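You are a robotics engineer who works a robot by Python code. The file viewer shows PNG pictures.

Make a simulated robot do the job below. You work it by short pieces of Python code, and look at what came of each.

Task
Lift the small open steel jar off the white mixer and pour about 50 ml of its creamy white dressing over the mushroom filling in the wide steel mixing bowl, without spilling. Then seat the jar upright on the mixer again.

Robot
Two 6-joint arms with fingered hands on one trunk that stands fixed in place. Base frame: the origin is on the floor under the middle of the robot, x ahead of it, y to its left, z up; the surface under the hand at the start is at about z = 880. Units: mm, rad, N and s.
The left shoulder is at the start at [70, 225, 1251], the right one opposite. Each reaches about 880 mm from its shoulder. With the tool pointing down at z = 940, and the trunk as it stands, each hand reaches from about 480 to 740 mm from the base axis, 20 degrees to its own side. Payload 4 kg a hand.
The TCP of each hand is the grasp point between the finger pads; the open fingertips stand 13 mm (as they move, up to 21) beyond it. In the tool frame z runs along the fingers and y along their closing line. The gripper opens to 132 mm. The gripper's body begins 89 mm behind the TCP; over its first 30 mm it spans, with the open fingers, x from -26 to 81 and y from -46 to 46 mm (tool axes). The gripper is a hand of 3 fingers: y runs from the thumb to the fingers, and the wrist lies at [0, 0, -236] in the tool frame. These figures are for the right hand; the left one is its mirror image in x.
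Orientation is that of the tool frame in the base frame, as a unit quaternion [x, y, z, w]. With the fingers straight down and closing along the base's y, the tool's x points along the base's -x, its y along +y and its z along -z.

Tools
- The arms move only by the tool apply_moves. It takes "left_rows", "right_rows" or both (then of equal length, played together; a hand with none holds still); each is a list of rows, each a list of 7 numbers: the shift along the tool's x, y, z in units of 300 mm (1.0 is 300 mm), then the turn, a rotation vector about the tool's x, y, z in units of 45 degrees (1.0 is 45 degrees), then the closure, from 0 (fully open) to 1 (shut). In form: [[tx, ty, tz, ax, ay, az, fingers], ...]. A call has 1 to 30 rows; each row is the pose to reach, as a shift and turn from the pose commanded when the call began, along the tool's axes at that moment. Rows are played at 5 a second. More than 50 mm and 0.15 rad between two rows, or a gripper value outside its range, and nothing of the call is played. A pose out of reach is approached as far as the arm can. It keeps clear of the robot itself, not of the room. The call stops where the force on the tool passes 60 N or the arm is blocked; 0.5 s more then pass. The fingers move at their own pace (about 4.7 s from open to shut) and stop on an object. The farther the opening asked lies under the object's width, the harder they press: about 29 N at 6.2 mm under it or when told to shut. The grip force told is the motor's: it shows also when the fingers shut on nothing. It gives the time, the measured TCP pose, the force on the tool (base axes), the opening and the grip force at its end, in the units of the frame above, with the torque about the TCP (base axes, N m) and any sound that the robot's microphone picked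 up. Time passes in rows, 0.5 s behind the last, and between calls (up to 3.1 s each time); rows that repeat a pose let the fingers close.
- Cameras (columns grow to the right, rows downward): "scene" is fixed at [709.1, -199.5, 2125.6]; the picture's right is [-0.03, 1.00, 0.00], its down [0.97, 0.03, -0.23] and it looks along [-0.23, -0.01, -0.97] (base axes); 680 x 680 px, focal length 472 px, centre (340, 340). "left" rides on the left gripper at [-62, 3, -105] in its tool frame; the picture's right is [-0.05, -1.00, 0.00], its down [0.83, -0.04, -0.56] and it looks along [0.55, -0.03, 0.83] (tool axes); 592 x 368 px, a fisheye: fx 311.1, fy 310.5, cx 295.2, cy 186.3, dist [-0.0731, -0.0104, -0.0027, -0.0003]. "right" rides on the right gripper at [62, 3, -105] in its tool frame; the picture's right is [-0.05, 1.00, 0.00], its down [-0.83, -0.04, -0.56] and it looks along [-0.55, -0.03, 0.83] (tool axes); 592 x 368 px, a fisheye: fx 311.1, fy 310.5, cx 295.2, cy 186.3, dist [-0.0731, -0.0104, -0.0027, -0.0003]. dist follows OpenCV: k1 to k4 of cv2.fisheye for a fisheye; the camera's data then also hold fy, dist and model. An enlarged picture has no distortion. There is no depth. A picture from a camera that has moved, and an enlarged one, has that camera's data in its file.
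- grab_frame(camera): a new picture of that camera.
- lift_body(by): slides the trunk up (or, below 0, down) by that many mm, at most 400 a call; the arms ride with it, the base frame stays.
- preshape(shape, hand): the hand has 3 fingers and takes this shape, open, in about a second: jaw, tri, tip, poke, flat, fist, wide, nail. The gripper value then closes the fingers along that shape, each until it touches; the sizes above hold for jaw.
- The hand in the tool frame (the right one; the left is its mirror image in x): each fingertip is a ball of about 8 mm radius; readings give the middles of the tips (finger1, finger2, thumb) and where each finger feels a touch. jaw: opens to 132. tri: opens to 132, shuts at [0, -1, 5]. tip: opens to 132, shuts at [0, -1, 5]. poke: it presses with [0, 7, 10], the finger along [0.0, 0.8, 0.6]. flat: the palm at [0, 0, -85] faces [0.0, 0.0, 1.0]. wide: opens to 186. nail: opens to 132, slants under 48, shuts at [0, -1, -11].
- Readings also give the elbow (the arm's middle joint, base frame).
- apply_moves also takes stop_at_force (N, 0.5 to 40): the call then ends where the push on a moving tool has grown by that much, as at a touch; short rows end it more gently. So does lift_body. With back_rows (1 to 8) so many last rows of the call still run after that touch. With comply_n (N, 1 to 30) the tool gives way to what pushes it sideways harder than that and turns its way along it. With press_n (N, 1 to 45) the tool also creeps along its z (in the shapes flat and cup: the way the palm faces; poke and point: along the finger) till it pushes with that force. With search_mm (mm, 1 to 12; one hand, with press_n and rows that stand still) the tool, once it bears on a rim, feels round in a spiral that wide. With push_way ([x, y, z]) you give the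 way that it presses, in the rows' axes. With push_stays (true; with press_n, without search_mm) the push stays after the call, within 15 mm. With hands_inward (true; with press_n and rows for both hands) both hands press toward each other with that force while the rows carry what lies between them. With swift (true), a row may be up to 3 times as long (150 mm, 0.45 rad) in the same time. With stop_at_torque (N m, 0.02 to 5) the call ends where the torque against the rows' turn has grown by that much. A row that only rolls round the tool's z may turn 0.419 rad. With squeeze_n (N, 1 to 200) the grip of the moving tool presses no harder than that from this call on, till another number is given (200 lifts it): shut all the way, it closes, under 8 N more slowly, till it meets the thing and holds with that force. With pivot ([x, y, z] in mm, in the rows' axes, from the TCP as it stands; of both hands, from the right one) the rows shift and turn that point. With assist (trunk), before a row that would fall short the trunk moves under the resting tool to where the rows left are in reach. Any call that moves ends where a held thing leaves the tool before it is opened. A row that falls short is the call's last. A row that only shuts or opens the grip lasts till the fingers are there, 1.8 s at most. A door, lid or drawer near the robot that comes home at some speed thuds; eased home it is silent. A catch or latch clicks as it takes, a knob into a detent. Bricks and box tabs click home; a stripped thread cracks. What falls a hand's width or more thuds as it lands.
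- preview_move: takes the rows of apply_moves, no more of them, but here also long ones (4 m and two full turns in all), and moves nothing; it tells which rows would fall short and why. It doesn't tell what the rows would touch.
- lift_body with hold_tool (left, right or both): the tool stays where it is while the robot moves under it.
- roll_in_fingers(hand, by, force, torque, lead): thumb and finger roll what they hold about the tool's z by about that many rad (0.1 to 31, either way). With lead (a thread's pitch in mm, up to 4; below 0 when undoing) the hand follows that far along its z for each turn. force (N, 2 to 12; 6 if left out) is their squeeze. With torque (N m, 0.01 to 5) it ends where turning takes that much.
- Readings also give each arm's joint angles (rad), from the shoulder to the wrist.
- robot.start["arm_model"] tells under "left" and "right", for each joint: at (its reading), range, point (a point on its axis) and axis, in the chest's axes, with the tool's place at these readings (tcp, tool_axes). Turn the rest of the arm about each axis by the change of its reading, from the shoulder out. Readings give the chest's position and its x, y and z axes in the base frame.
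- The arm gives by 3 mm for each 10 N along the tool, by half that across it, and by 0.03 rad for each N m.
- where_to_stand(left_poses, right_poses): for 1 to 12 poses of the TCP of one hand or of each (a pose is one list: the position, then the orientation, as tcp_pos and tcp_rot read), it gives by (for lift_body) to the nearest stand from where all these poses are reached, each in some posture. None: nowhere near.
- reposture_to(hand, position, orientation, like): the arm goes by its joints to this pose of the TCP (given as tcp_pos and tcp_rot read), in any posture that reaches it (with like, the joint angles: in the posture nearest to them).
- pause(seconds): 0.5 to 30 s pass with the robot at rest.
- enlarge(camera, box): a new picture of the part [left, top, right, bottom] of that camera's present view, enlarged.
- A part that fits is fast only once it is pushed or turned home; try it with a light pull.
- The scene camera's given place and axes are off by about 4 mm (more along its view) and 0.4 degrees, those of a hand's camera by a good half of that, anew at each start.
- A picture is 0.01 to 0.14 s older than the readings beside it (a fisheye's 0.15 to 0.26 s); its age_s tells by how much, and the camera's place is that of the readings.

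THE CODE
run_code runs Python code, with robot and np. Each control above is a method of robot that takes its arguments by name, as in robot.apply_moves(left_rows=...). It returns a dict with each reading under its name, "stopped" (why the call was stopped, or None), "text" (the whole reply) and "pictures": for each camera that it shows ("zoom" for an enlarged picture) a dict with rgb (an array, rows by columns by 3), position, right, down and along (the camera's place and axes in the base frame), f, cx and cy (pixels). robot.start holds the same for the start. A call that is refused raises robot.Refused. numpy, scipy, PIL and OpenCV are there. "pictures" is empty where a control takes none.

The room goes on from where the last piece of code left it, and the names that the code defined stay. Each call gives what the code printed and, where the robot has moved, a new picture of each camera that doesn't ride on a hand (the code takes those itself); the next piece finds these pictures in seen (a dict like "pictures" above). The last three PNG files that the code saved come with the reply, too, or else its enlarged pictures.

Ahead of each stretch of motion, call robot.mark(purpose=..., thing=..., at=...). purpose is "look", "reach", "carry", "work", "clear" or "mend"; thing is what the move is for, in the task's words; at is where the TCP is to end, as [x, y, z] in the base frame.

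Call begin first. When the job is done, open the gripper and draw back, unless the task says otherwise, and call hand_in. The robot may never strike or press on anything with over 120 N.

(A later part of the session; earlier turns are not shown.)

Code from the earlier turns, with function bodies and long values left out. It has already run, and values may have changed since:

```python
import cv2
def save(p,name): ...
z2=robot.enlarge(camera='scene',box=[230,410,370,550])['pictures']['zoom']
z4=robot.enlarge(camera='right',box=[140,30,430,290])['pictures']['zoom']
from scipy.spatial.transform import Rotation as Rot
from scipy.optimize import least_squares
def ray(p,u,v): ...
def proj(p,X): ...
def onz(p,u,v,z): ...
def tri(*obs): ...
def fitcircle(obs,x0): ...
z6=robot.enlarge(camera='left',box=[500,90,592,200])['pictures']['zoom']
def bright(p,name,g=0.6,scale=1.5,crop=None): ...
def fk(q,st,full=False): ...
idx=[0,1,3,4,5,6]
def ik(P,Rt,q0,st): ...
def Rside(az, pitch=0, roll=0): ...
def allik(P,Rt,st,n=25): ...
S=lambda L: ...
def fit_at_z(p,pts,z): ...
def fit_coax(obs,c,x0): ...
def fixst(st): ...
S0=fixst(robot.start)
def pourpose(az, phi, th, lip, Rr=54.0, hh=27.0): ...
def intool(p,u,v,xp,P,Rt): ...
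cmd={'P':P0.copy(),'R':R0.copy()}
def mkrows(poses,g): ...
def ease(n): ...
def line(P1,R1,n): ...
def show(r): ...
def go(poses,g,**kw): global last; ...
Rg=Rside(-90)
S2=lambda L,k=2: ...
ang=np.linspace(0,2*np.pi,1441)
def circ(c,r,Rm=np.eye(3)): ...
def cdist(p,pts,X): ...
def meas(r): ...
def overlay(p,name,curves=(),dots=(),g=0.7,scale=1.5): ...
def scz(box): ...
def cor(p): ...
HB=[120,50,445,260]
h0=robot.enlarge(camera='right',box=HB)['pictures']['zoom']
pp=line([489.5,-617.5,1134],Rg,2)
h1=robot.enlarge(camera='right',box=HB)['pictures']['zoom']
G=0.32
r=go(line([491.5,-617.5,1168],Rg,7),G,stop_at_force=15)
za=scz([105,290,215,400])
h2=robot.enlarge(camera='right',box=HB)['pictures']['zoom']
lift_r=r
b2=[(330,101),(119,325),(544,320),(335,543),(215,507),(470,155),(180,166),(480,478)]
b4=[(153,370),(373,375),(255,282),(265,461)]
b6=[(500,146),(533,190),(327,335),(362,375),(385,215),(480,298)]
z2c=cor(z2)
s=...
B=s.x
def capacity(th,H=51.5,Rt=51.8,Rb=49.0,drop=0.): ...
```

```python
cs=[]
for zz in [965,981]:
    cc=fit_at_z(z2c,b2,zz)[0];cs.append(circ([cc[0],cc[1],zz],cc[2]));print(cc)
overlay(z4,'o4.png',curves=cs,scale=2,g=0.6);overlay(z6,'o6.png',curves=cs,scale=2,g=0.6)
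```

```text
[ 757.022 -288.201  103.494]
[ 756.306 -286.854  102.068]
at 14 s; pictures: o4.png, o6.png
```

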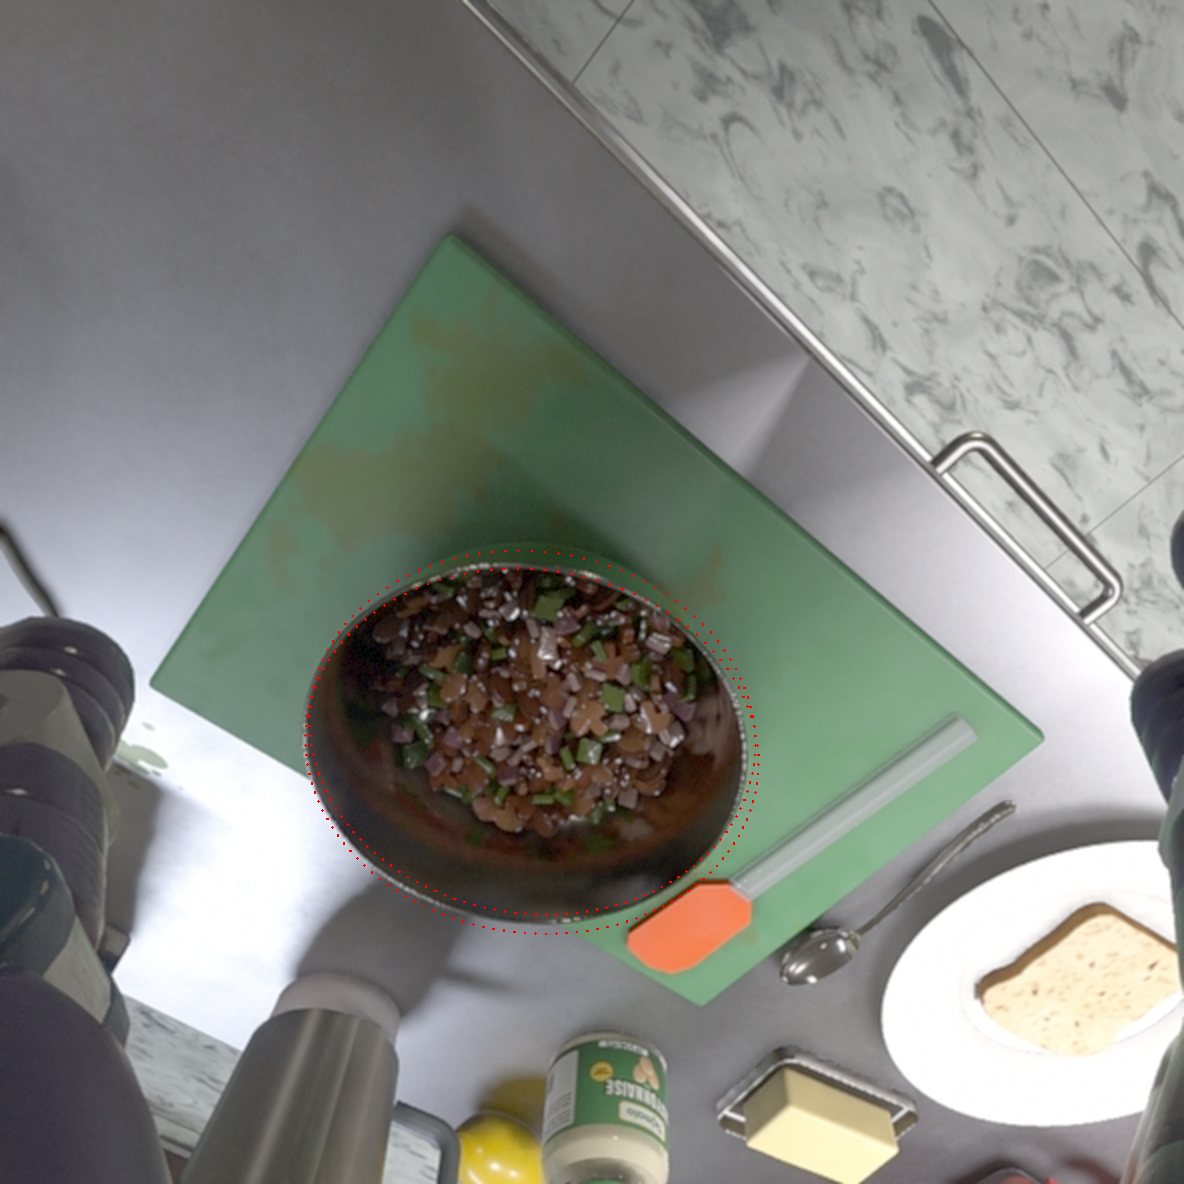

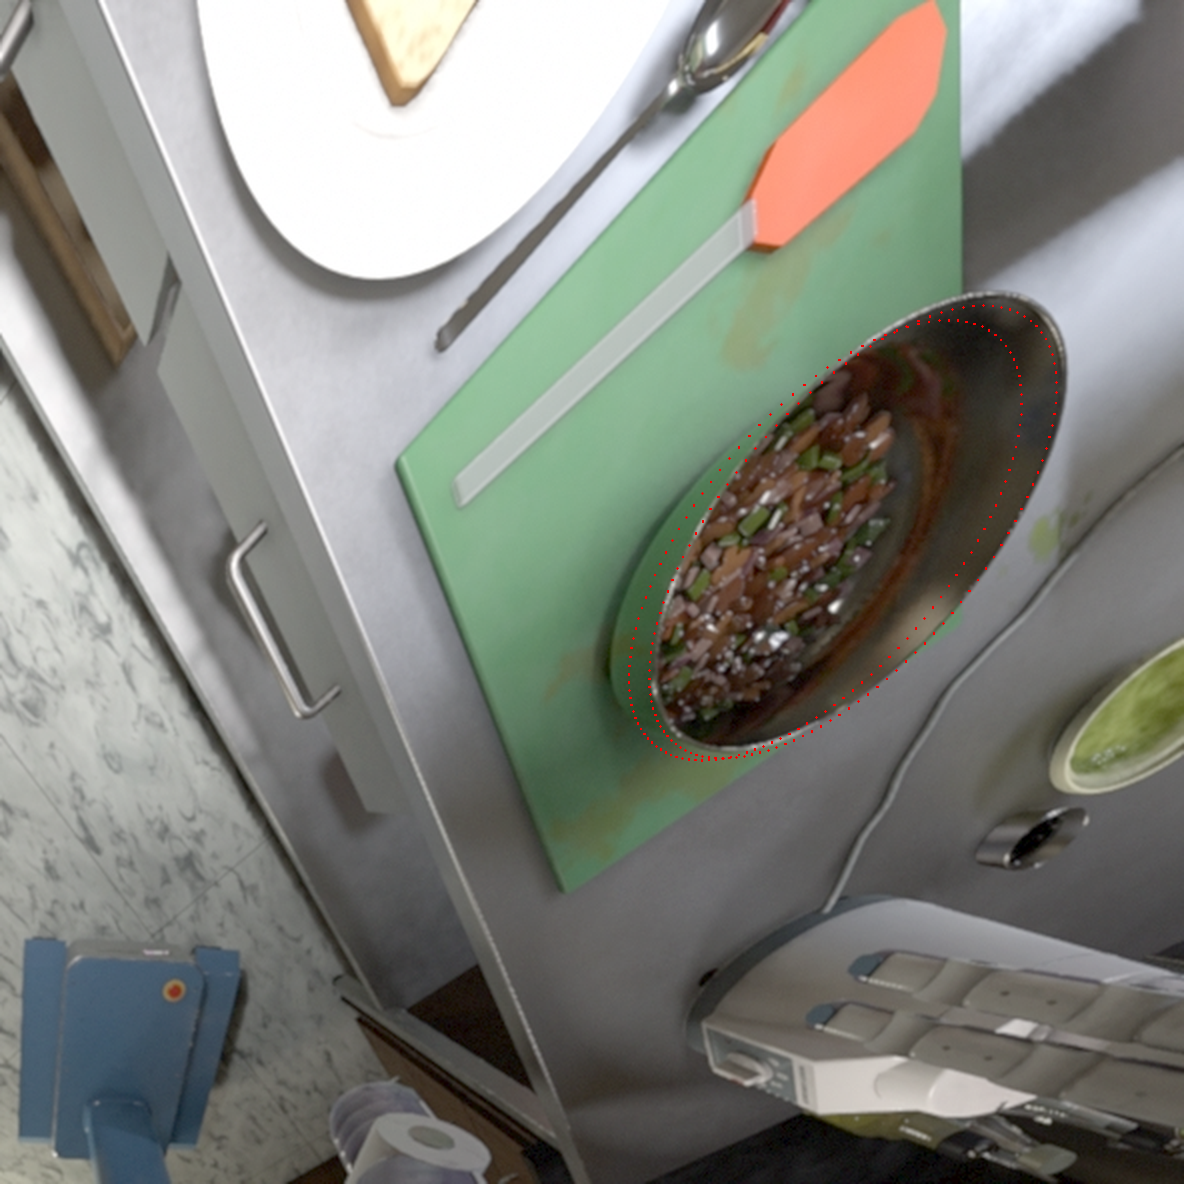

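```python
AZ,PHI=-43,32
def lipz(th): return float(np.interp(th,[0,25,35,50,65],[1092,1056,1041,1026,1018]))
def PP(th): return pourpose(AZ,PHI,th,[757,-287,lipz(th)],54,26)
def sm(x): x=np.clip(x,0,1);return x*x*(3-2*x)
Pl=cmd['P'].copy()
def carry(s,thend=26,Pl=Pl):
    th=thend*sm((s-0.62)/0.38)
    Pe,_=PP(thend);az=-90+(AZ+90)*sm(s/0.95)
    _,Rt=pourpose(az,PHI,th,[0,0,0])
    P=Pl+(Pe-Pl)*s;P[2]=Pl[2]+(Pe[2]-Pl[2])*sm((s-0.25)/0.75)
    return P,Rt
def carry_t(t,thend=26,Pl=Pl):
    s=0.5-0.5*np.cos(np.pi*t)
    th=thend*sm((t-0.6)/0.4)
    Pe,_=PP(thend);az=-90+(AZ+90)*s
    _,Rt=pourpose(az,PHI,th,[0,0,0])
    P=Pl+(Pe-Pl)*s;P[2]=Pl[2]+(Pe[2]-Pl[2])*sm((t-0.3)/0.7)
    return P,Rt
path=[carry_t(t) for t in np.arange(1,29)/28]
q=np.array(last['right_joint angles'])
for P,Rt in path[1::2]+[PP(t) for t in (35,45,55,62)]:
    q,e=ik(P,Rt,q,S0)
    low=min((P+Rt@np.array([-66,44*np.cos(a),44*np.sin(a)]))[2] for a in ang[::40])
    print(P,q[idx],round(e,3),round(low))
print(robot.preview_move(right_rows=mkrows(path+[PP(45),PP(60)],G))['text'])
```

```text
[ 494.634 -612.631 1168.   ] [ 2.395  0.61   1.848 -2.172 -1.722 -2.146] 0.0 1102
[ 503.878 -598.269 1168.   ] [ 2.385  0.555  1.86  -2.142 -1.7   -2.121] 0.0 1102
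[ 518.77  -575.133 1168.   ] [ 2.37   0.465  1.874 -2.096 -1.661 -2.085] 0.0 1102
[ 538.562 -544.384 1168.   ] [ 2.354  0.347  1.884 -2.041 -1.606 -2.046] 0.0 1102
[ 562.261 -507.563 1165.86 ] [ 2.332  0.21   1.882 -1.981 -1.536 -2.009] 0.0 1100
[ 588.68  -466.517 1157.946] [ 2.297  0.067  1.861 -1.928 -1.462 -1.973] 0.0 1092
[ 616.494 -423.305 1145.559] [ 2.251 -0.066  1.817 -1.887 -1.395 -1.948] 0.0 1080
[ 644.308 -380.092 1130.14 ] [ 2.198 -0.177  1.753 -1.863 -1.342 -1.935] 0.0 1064
[ 670.727 -339.047 1113.134] [ 2.147 -0.261  1.678 -1.851 -1.291 -1.932] 0.0 1047
[ 694.427 -302.226 1095.984] [ 2.125 -0.323  1.613 -1.827 -1.192 -1.925] 0.0 1026
[ 714.219 -271.477 1080.132] [ 2.125 -0.36   1.563 -1.795 -1.063 -1.915] 0.0 1007
[ 729.11  -248.341 1067.023] [ 2.134 -0.375  1.526 -1.762 -0.934 -1.909] 0.0 991
[ 738.354 -233.979 1058.099] [ 2.143 -0.375  1.503 -1.735 -0.835 -1.909] 0.0 980
[ 741.488 -229.11  1054.803] [ 2.147 -0.373  1.495 -1.723 -0.796 -1.91 ] 0.0 976
[ 741.692 -229.868 1050.675] [ 2.198 -0.333  1.517 -1.667 -0.647 -1.913] 0.0 971
[ 742.359 -232.359 1050.799] [ 2.251 -0.268  1.531 -1.576 -0.488 -1.971] 0.0 973
[ 743.471 -236.51  1052.655] [ 2.289 -0.183  1.527 -1.394 -0.347 -2.139] 0.0 979
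[ 744.497 -240.338 1055.073] [ 2.307 -0.116  1.512 -1.137 -0.271 -2.395] 0.0 985
right hand would fall short: row 22, 23, 24, 25, 26, 27, 28, 29, 30 (row 22: the arm would meet the robot's body; short by 8.0 mm and 0.035 rad; another posture of the arm reaches the last pose; with assist the robot looks for a place from which the rows are in reach)
right fingertips at the last pose, as now bent (base frame): [[707.0, -278.0, 1031.0], [703.0, -257.0, 1020.0], [786.0, -215.0, 1077.0]]
at 14 s; pictures: scene
```

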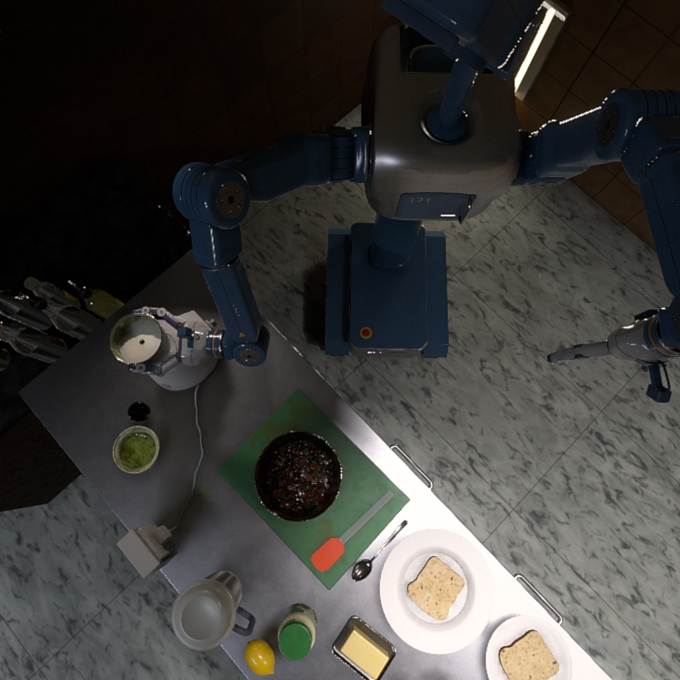

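```python
for AZ,PHI in [(-33,35),(-33,42),(-28,35),(-28,42),(-24,40)]:
    path=[carry_t(t) for t in np.arange(1,27)/26]+[PP(t) for t in (35,45,52,58)]
    q=np.array(last['right_joint angles']);Q=[]
    for P,Rt in path:
        q,e=ik(P,Rt,q,S0);Q.append(q[idx])
    Q=np.array(Q);print(AZ,PHI,Q[:,1].min().round(3));print(Q[-5:])
    print(robot.preview_move(right_rows=mkrows(path,G))['text'])
```

```text
-33 35 -0.336
[[ 2.204 -0.329  1.669 -2.11  -0.757 -1.625]
 [ 2.25  -0.283  1.678 -2.119 -0.602 -1.581]
 [ 2.297 -0.209  1.674 -2.122 -0.43  -1.564]
 [ 2.32  -0.146  1.658 -2.096 -0.312 -1.589]
 [ 2.336 -0.087  1.636 -2.002 -0.211 -1.685]]
every row is in reach
right fingertips at the last pose, as now bent (base frame): [[708.0, -284.0, 1030.0], [702.0, -264.0, 1018.0], [775.0, -209.0, 1078.0]]
-33 42 -0.335
[[ 2.175 -0.33   1.639 -2.12  -0.796 -1.58 ]
 [ 2.22  -0.289  1.656 -2.149 -0.657 -1.494]
 [ 2.268 -0.224  1.668 -2.206 -0.503 -1.4  ]
 [ 2.295 -0.166  1.667 -2.262 -0.398 -1.33 ]
 [ 2.316 -0.11   1.659 -2.317 -0.307 -1.268]]
every row is in reach
right fingertips at the last pose, as now bent (base frame): [[715.0, -279.0, 1025.0], [711.0, -259.0, 1014.0], [780.0, -211.0, 1082.0]]
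-28 35 -0.3
[[ 2.227 -0.289  1.745 -2.311 -0.766 -1.51 ]
 [ 2.273 -0.239  1.746 -2.345 -0.607 -1.452]
 [ 2.317 -0.161  1.73  -2.384 -0.425 -1.408]
 [ 2.338 -0.098  1.704 -2.398 -0.297 -1.397]
 [ 2.351 -0.04   1.673 -2.368 -0.184 -1.43 ]]
every row is in reach
right fingertips at the last pose, as now bent (base frame): [[708.0, -288.0, 1030.0], [700.0, -269.0, 1018.0], [768.0, -208.0, 1078.0]]
-28 42 -0.301
[[ 2.199 -0.293  1.717 -2.313 -0.805 -1.467]
 [ 2.243 -0.248  1.727 -2.363 -0.664 -1.372]
 [ 2.289 -0.177  1.727 -2.446 -0.506 -1.263]
 [ 2.313 -0.117  1.716 -2.525 -0.396 -1.176]
 [ 2.332 -0.06   1.699 -2.613 -0.3   -1.085]]
every row is in reach
right fingertips at the last pose, as now bent (base frame): [[714.0, -283.0, 1025.0], [708.0, -263.0, 1014.0], [773.0, -209.0, 1082.0]]
-24 40 -0.265
[[ 2.223 -0.251  1.779 -2.467 -0.812 -1.406]
 [ 2.266 -0.203  1.781 -2.526 -0.663 -1.314]
 [ 2.311 -0.128  1.767 -2.618 -0.491 -1.208]
 [ 2.333 -0.066  1.745 -2.705 -0.37  -1.118]
 [ 2.348 -0.009  1.717 -2.813 -0.263 -1.009]]
every row is in reach
right fingertips at the last pose, as now bent (base frame): [[712.0, -287.0, 1027.0], [704.0, -268.0, 1015.0], [766.0, -208.0, 1081.0]]
at 14 s; pictures: scene
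```

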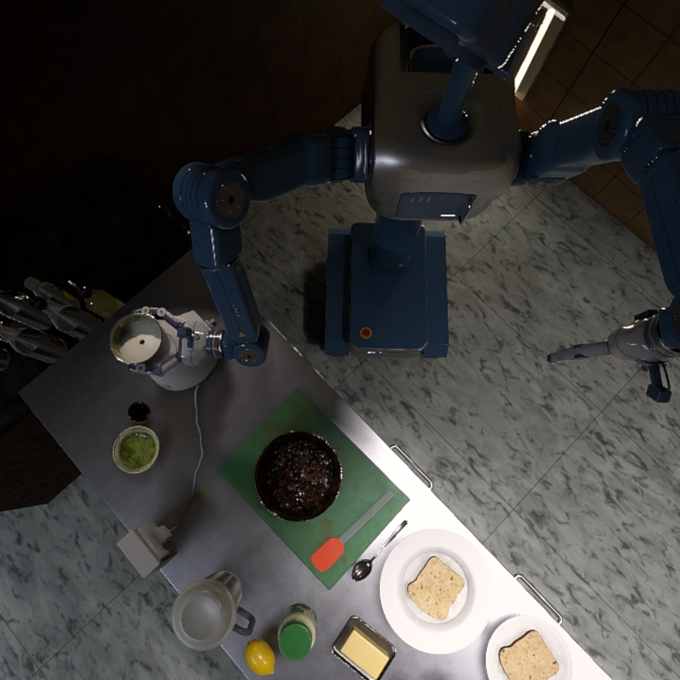

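```python
AZ,PHI=-31,38
path=[carry_t(t,29) for t in np.arange(1,29)/28]
print(robot.preview_move(right_rows=mkrows(path,G))['text'])
robot.mark(purpose='carry',thing='small open steel jar',at=[float(x) for x in path[-1][0]])
r=go(path,G);show(r);print(path[-1][0]);TH=29
log={}
def snap(key):
    s_=scz([250,425,360,535]);h_=robot.enlarge(camera='right',box=HB)['pictures']['zoom']
    log[key]=(last,s_,h_);bright(s_,'s.png',g=0.7);bright(h_,'h.png',g=0.7,scale=2)
    Pm,Rm=meas(last);print('tilt',np.degrees(np.arccos(Rm[2,0])),'heading',np.degrees(np.arctan2(Rm[1,0],Rm[0,0])))
zseat=scz([120,300,220,400]);bright(zseat,'zseat.png',g=0.8)
snap(29)
```

```text
every row is in reach
right fingertips at the last pose, as now bent (base frame): [[711.0, -283.0, 1046.0], [708.0, -271.0, 1025.0], [767.0, -191.0, 1069.0]]
stopped None
t 20.6
right_tcp_pos [733.5, -231.3, 1053.7]
right_tcp_rot [0.765, -0.326, 0.554, 0.039]
right_contact_force [-0.7, -0.4, -3.7]
right_torque [-0.03, -0.02, -0.03]
right_opening 93.6
right_grip_force 19.4
right_shape jaw
right_fingertips [[12.3, 56.5, 5.3], [-12.4, 55.2, 5.2], [-0.5, -52.4, 3.6]]
right_touch [[12.5, 51.7, 2.7], [-10.7, 50.9, 3.2], [-0.4, -48.2, -5.3]]
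right_joint angles [2.225, -0.305, 0.0, 1.703, -2.203, -0.723, -1.525]
right_elbow [332.3, -127.9, 1413.8]
right joints allow a turn about the tool's z of [4.538, -1.396]
chest position [24.8, -0.9, 1251.5]
[ 735.557 -231.14  1053.44 ]
tilt 29.178846777356082 heading -69.14507126661005
at 21 s; pictures: scene, zseat.png, s.png, h.png
```

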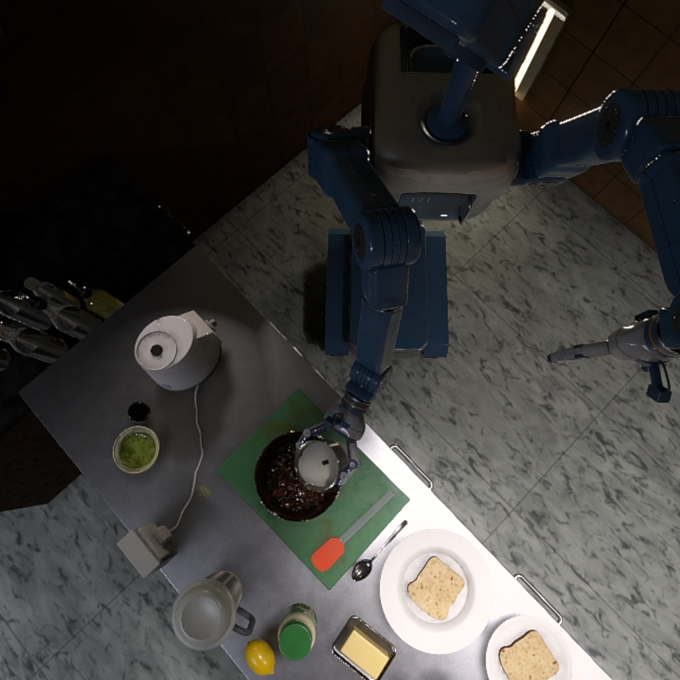

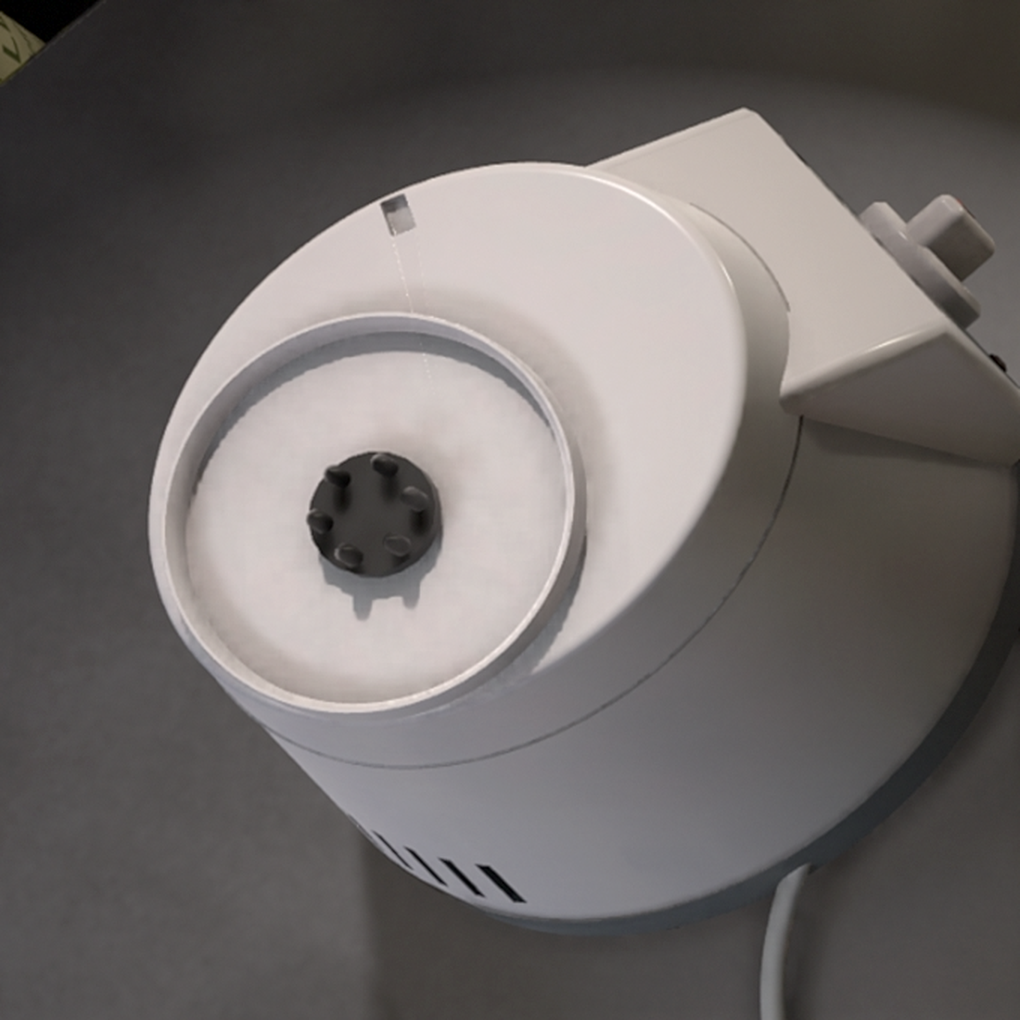

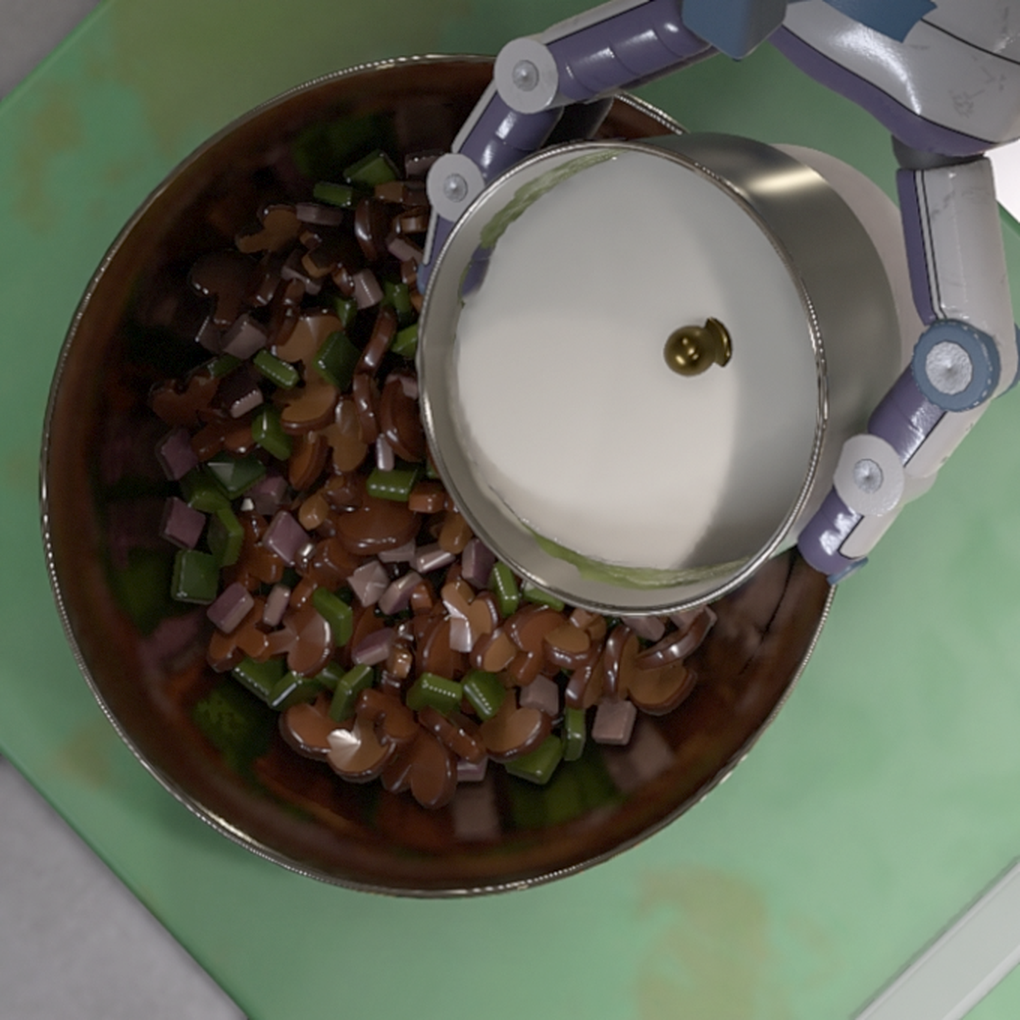

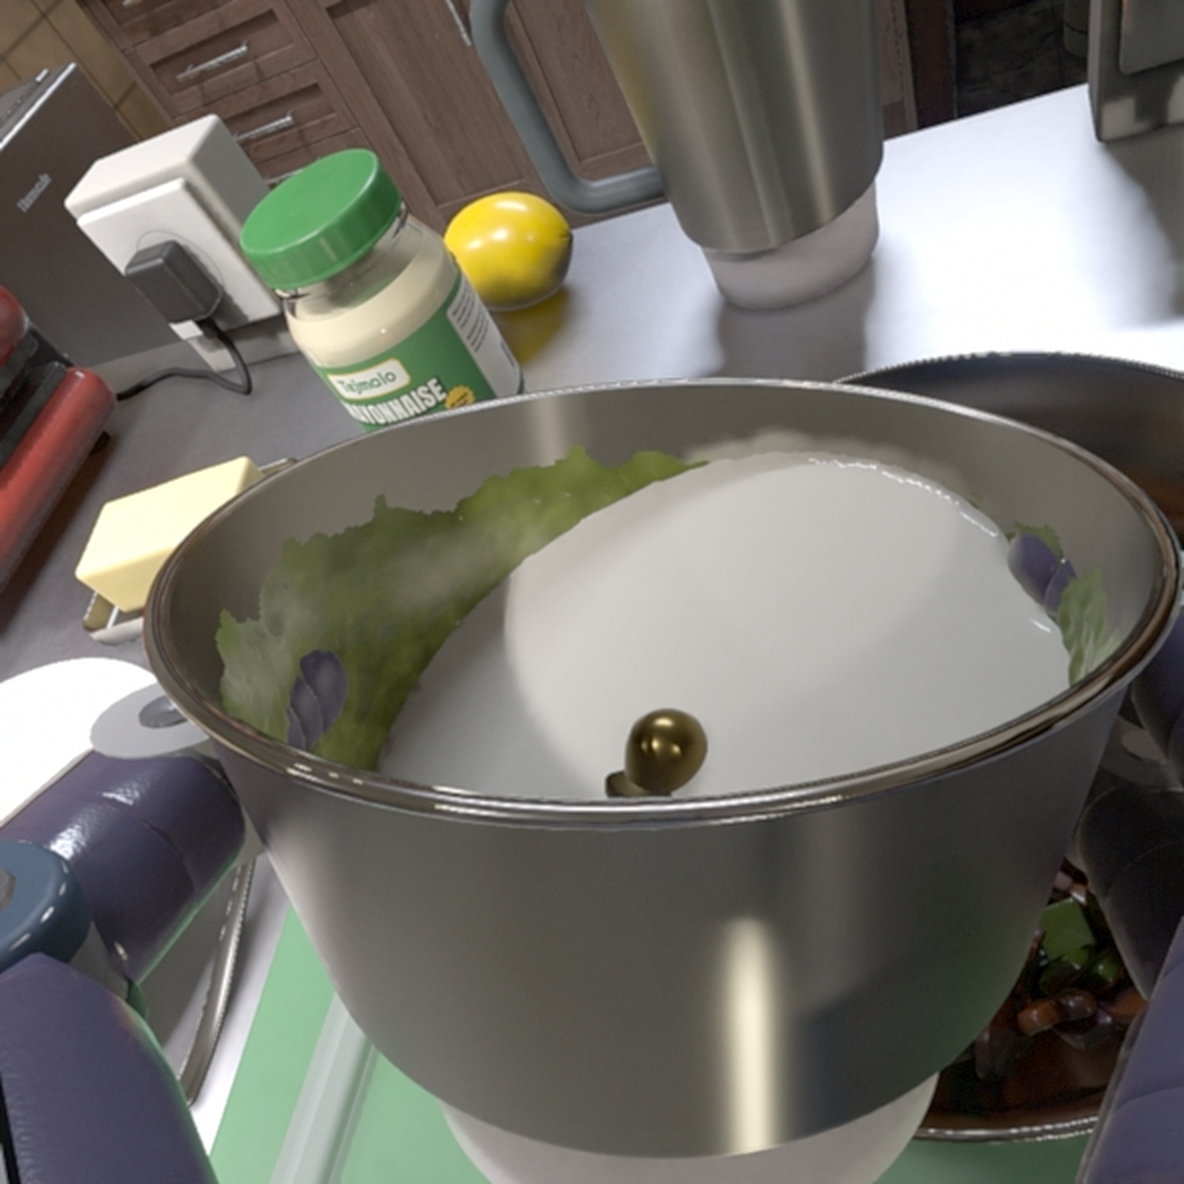

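```python
from scipy.ndimage import map_coordinates,gaussian_filter
RC,RT=53.45,1.25
def jarR(x,Rm): # jar frame: z axis; base on tool frame
    return Rm@np.array([[0,0,1],[1,0,0],[0,1,0.]])@Rot.from_rotvec([x[3],x[4],0]).as_matrix()
def rayj(p,u,v,C,Rj):
    o,d=ray(p,u,v);return Rj.T@(o-C),Rj.T@d
def fitjar(p,rd,rim,bot,nut,free=False,shape=(-50.5,49.2,-35)):
    Pm,Rm=meas(rd)
    def res(x):
        C=Pm+Rm@x[:3];Rj=jarR(x,Rm);sh=x[5:] if free else shape
        X=circ(C,RC,Rj);U=proj(p,X);out=[]
        for u,v in rim:
            o,d=ray(p,u,v);W=X-o;D=np.linalg.norm(W-np.outer(W@d,d),axis=1)
            sg=1 if cv2.pointPolygonTest(U.astype(np.float32),(float(u),float(v)),False)<0 else -1
            out.append(sg*D.min()-RT)
        if bot: out+=cdist(p,bot,circ(C+Rj[:,2]*sh[0],sh[1],Rj))
        out+=list((proj(p,C+Rj[:,2]*sh[2])[0]-nut)*np.linalg.norm(C-p['position'])/p['f'])
        return out
    x0=[25,3,-3,0,0]+(list(shape) if free else [])
    s=least_squares(res,x0,x_scale=[1,1,1,.02,.02]+([1,1,1] if free else []),diff_step=None)
    print('pose',s.x,'rms',np.sqrt(np.mean(s.fun**2)).round(2))
    return Pm+Rm@s.x[:3],jarR(s.x,Rm),s.x
def wall(p,pts,C,Rj,r0=51.4,k=0.052):
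    out=[]
    for u,v in pts:
        o,d=rayj(p,u,v,C,Rj)
        a=d[0]**2+d[1]**2-(k*d[2])**2;b=2*(o[0]*d[0]+o[1]*d[1]-(r0+k*o[2])*k*d[2]);c=o[0]**2+o[1]**2-(r0+k*o[2])**2
        out.append(o+d*(-b+np.sqrt(b*b-4*a*c))/2/a)
    return np.array(out)
def greenedge(p,us,v0,v1):
    im=np.asarray(p['rgb']).astype(float);sat=gaussian_filter((im[...,1]-im[...,2])/(im[...,1]+5),.6);out=[]
    for u in us:
        for v in range(v1,v0,-1):
            if sat[v,u]<0.25<=sat[v-1,u] and sat[v-6:v-1,u].mean()>.25 and im[v+3,u,2]>40:
                out.append((u,v-(0.25-sat[v,u])/(sat[v-1,u]-sat[v,u])));break
    return out
rim_h2=S2([(132,612),(1162,570),(710,380),(500,398),(310,452),(180,532),(900,395),(1060,450),(600,814),(400,802),(250,760),(160,690),(800,797),(1000,740),(1120,660)])
bot_h2=S2([(620,1148),(500,1130),(420,1092),(800,1125),(920,1070)])
C2,Rj2,x2=fitjar(h2,lift_r,rim_h2,bot_h2,S2([(657,744)])[0],free=True)
print('axis',Rj2[:,2],C2)
W=wall(h2,greenedge(h2,range(170,495,12),270,380),C2,Rj2);print(np.c_[W,(W@Rj2.T)[:,2]])
rd,s29,h29=log[29]
rim_29=S2([(143,622),(1181,575),(710,378),(500,398),(320,448),(185,538),(900,391),(1070,445),(600,827),(400,813),(260,772),(170,700),(820,810),(1010,752),(1140,665)])
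bot_29=S2([(660,1157),(520,1139),(440,1101),(820,1130),(935,1073)])
C29,Rj29,x29=fitjar(h29,rd,rim_29,bot_29,S2([(666,746)])[0],shape=x2[5:])
print('axis',Rj29[:,2],np.degrees(np.arccos(Rj29[2,2])))
W=wall(h29,greenedge(h29,range(195,345,10),220,385)+S2([(1063,640),(1068,680),(800,454),(900,472),(960,502)]),C29,Rj29);print(np.c_[W,(W@Rj29.T)[:,2]])
overlay(h29,'o.png',curves=[circ(C29,RC,Rj29)],scale=2)
```

```text
pose [ 23.483  -1.554  -1.856   0.012   0.001 -46.555  51.632 -34.223] rms 0.18
axis [-0.009  0.012  1.   ] [ 489.966 -615.544 1191.494]
[[-48.111  11.954 -35.11  -34.544]
 [-46.099  18.225 -35.182 -34.558]
 [-43.568  23.653 -35.1   -34.433]
 [-40.685  28.309 -35.281 -34.582]
 [-37.464  32.45  -35.317 -34.596]
 [-33.968  36.094 -35.315 -34.581]
 [-30.231  39.282 -35.228 -34.487]
 [-26.289  42.034 -35.045 -34.306]
 [-22.23   44.304 -35.22  -34.489]
 [-18.023  46.173 -35.283 -34.565]
 [-13.707  47.631 -35.308 -34.61 ]
 [  2.888  47.922 -65.217 -64.657]
 [ 36.302  33.811 -34.439 -34.342]
 [ 39.478  30.081 -33.993 -33.97 ]
 [ 42.365  25.9   -33.568 -33.619]
 [ 44.956  21.059 -33.774 -33.906]
 [ 47.136  15.556 -33.91  -34.128]
 [ 48.77    9.351 -33.486 -33.793]]
pose [25.03   1.069 -2.609  0.023 -0.005] rms 0.19
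axis [ 0.157 -0.442  0.883] 27.970466442127492
[[-39.479  29.863 -36.501 -31.335]
 [-36.292  33.88  -33.686 -31.253]
 [-33.005  37.254 -31.324 -31.368]
 [-29.606  40.153 -29.078 -31.447]
 [-26.091  42.668 -26.679 -31.285]
 [-22.514  44.795 -24.34  -31.054]
 [-19.001  46.471 -22.975 -31.501]
 [-15.435  47.853 -21.521 -31.778]
 [-11.787  48.99  -19.458 -31.453]
 [ -8.215  49.778 -18.253 -31.737]
 [ -4.63   50.311 -16.858 -31.764]
 [ -1.053  50.597 -15.234 -31.496]
 [  2.448  50.593 -14.379 -31.781]
 [ 50.36   -2.606 -18.698 -30.54 ]
 [ 49.726  -7.463 -21.483 -31.049]
 [ 23.753  45.016  -9.639 -31.905]
 [ 37.576  34.332  -9.638 -32.137]
 [ 44.275  24.949 -11.148 -32.059]]
at 21 s; pictures: o.png
```

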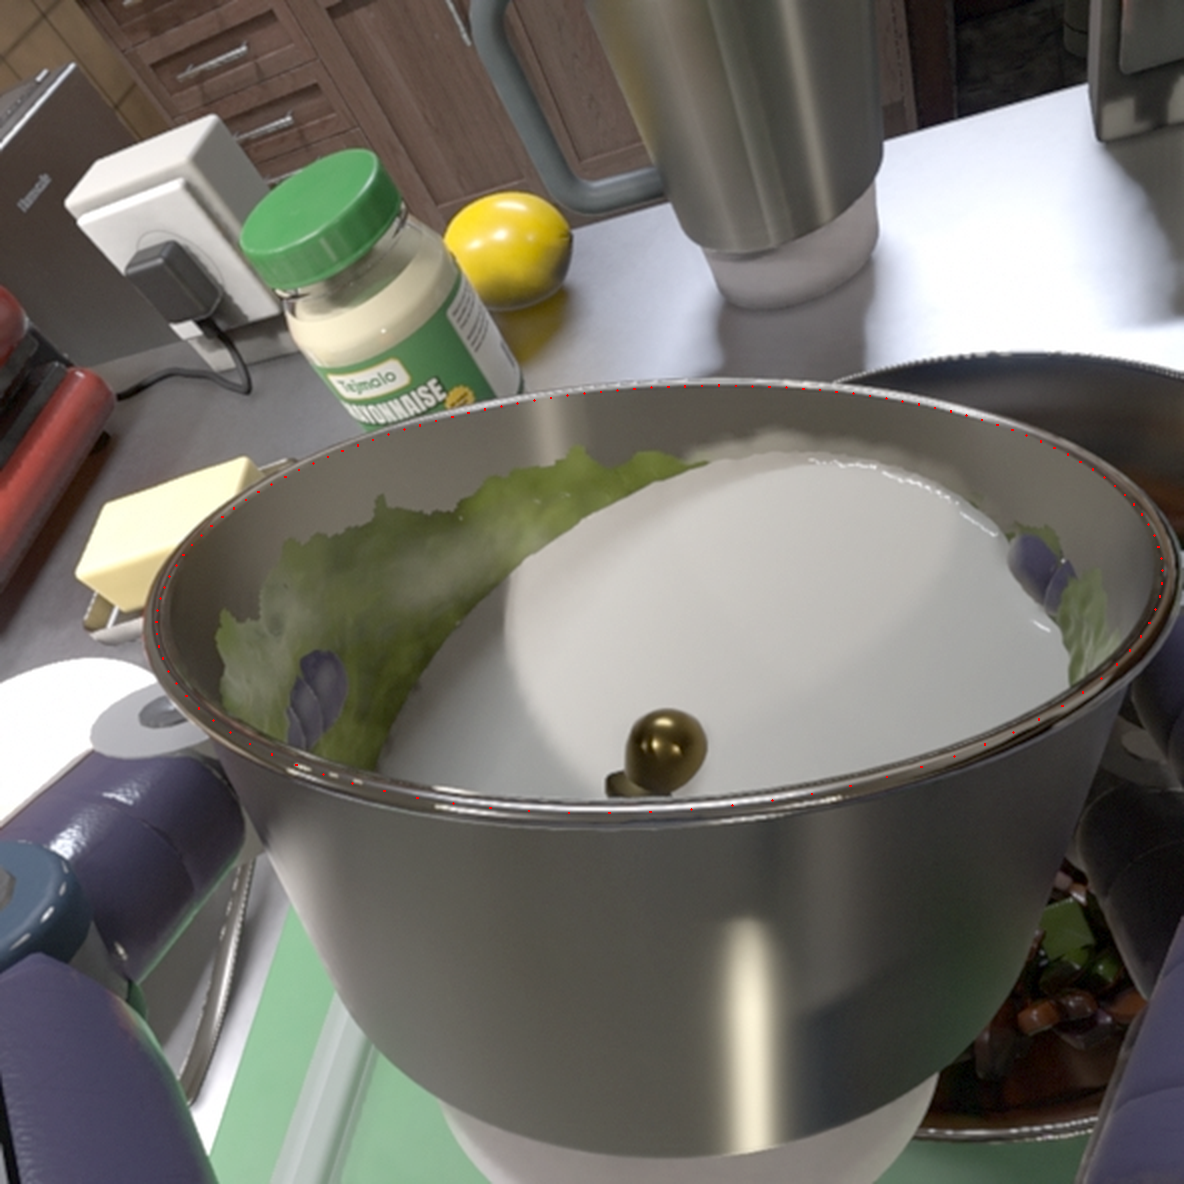

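```python
def prof(a,H,fil=5):
    rr=52.0+0.052*a;dd=np.clip(fil-(a+H),0,fil);return rr-(fil-np.sqrt(fil**2-dd**2))
def vol(th,h,H):
    a=np.linspace(-H,0,800);rr=prof(a,H);t=np.radians(max(th,.05))
    u=(a*np.cos(t)-h)/np.sin(t);c=np.clip(u/rr,-1,1)
    return (rr**2*(np.arccos(c)-c*np.sqrt(1-c*c))).mean()*H/1000
from scipy.optimize import brentq
for H in [48,50,52,54,56,60]:
    V0=vol(0,-34.4,H);cap=lambda t:vol(t,-52*np.sin(np.radians(t)),H)
    print(H,round(V0),'h28',round(brentq(lambda h:vol(28,h,H)-V0,-50,0),2),'start',round(brentq(lambda t:cap(t)-V0,10,80),1),'end',round(brentq(lambda t:cap(t)-V0+50,10,80),1))
hb=robot.enlarge(camera='right',box=HB)['pictures']['zoom']
print(np.abs(hb['rgb'].astype(float)-h29['rgb']).mean())
l1=robot.enlarge(camera='left',box=[490,0,592,80])['pictures']['zoom'];bright(l1,'l1.png',scale=2)
```

```text
48 105 h28 -31.86 start 36.9 end 49.7
50 120 h28 -31.44 start 36.0 end 46.8
52 135 h28 -31.14 start 35.4 end 44.8
54 151 h28 -30.94 start 34.9 end 43.2
56 166 h28 -30.82 start 34.6 end 42.1
60 196 h28 -30.72 start 34.2 end 40.5
1.9392025048697346
at 21 s; pictures: l1.png
```

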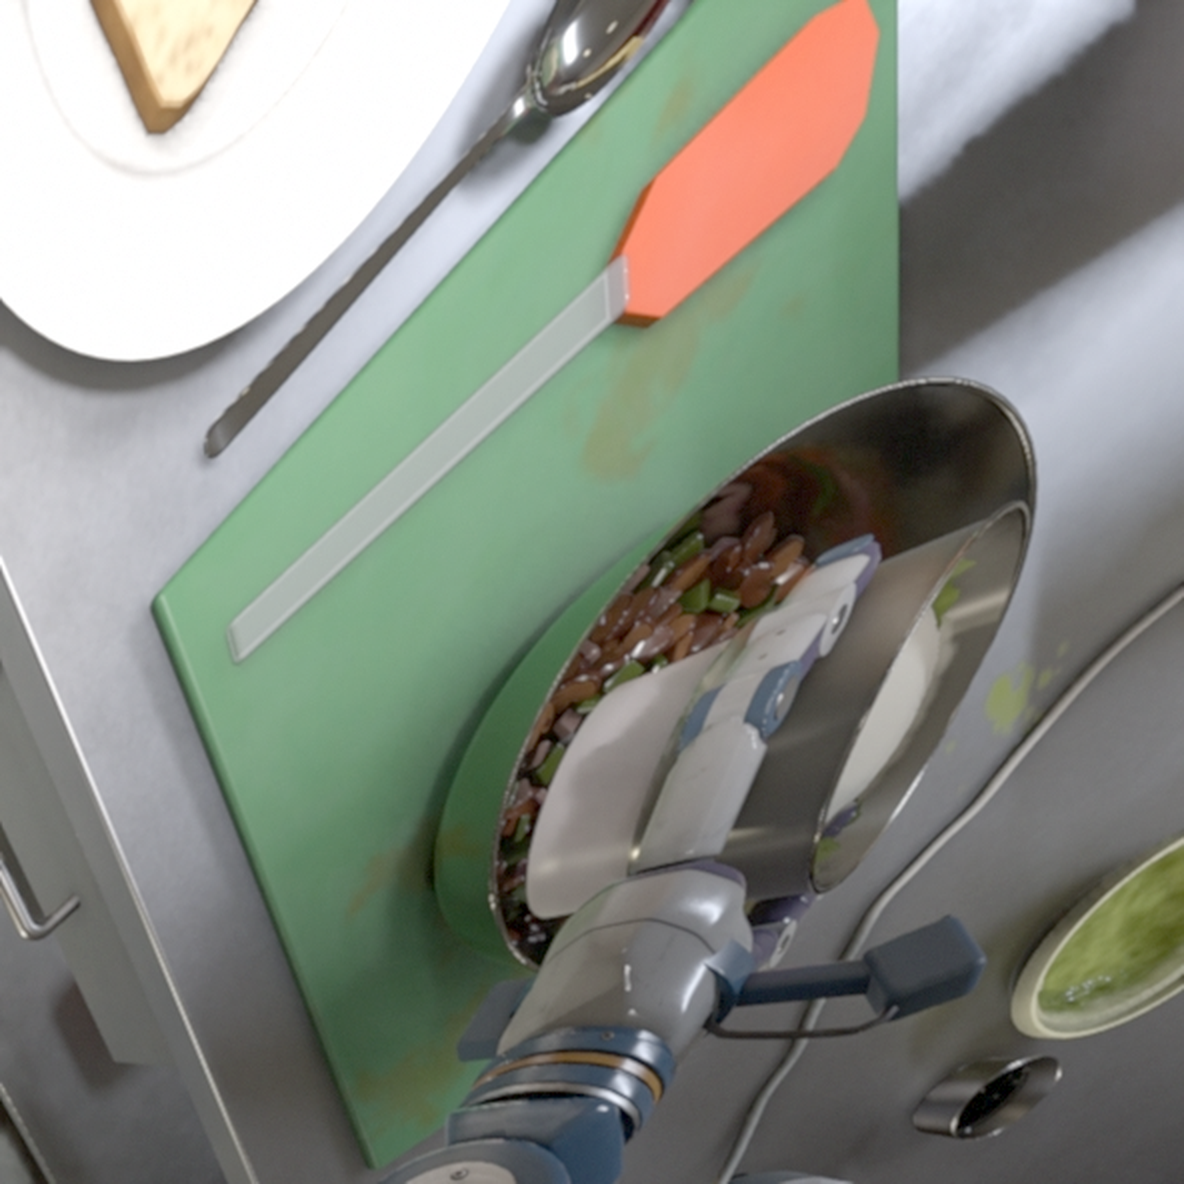

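```python
def tilt(th1,n,hold=0,**kw):
    global TH
    ps=[PP(TH+(th1-TH)*s) for s in ease(n)];ps+=[ps[-1]]*hold
    r=go(ps,G,**kw);TH=th1;return r
robot.mark(purpose='work',thing='pour creamy white dressing over the mushroom filling',at=[float(x) for x in PP(46)[0]])
r=tilt(35,4);show(r)
w0=robot.pause(seconds=6);last=w0;print(w0['text'])
snap(35)
```

```text
stopped None
t 22.1
right_tcp_pos [735.1, -230.2, 1051.5]
right_tcp_rot [0.776, -0.351, 0.523, 0.01]
right_contact_force [-0.5, 0.4, -3.9]
right_torque [-0.01, -0.03, -0.01]
right_opening 93.6
right_grip_force 18.6
right_shape jaw
right_fingertips [[12.3, 56.5, 5.3], [-12.4, 55.2, 5.2], [-0.5, -52.4, 3.6]]
right_touch [[11.8, 51.7, 2.9], [-11.0, 50.4, 3.0], [-0.4, -48.4, -4.9]]
right_joint angles [2.251, -0.276, 0.0, 1.7, -2.208, -0.623, -1.496]
right_elbow [331.4, -135.9, 1423.0]
right joints allow a turn about the tool's z of [4.538, -1.396]
chest position [24.7, -0.9, 1251.5]
t: 28.3
left_tcp_pos: [547.7, 224.2, 1378.3]
left_tcp_rot: [0.0, 1.0, 0.0, -0.001]
left_contact_force: [0.4, 0.2, 0.6]
left_mean force: [0.05, -0.03, -0.05]
left_torque: [-0.01, -0.01, 0.02]
left_opening: 132.0
left_grip_force: 0.1
left_shape: jaw
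left_fingertips: [[-12.4, 73.7, 5.0], [11.6, 73.9, 5.2], [0.4, -75.2, 4.5]]
left_joint angles: [2.789, 0.0, 0.0, 1.054, 0.0, -1.719, 1.571]
left_elbow: [211.1, 224.3, 1545.1]
right_tcp_pos: [735.2, -230.3, 1051.5]
right_tcp_rot: [0.776, -0.351, 0.523, 0.01]
right_contact_force: [-0.1, -0.2, -2.6]
right_mean force: [0.01, 0.01, -3.61]
right_torque: [-0.02, -0.01, -0.01]
right_opening: 93.6
right_grip_force: 19.1
right_shape: jaw
right_fingertips: [[12.3, 56.5, 5.3], [-12.4, 55.2, 5.2], [-0.5, -52.4, 3.6]]
right_touch: [[11.6, 51.8, 2.9], [-11.3, 51.0, 4.1], [-0.2, -48.3, -4.7]]
right_joint angles: [2.251, -0.276, 0.0, 1.7, -2.208, -0.623, -1.497]
right_elbow: [331.4, -135.9, 1423.0]
trunk travel left (down, up): [-784.0, 56.0]
chest position: [24.8, -0.9, 1251.5]
chest axes: [[0.9998, 0.0, -0.0197], [0.0, 1.0, 0.0002], [0.0197, -0.0002, 0.9998]]
tilt 34.96216607490432 heading -68.95790446488306
at 28 s; pictures: scene, s.png, h.png
```

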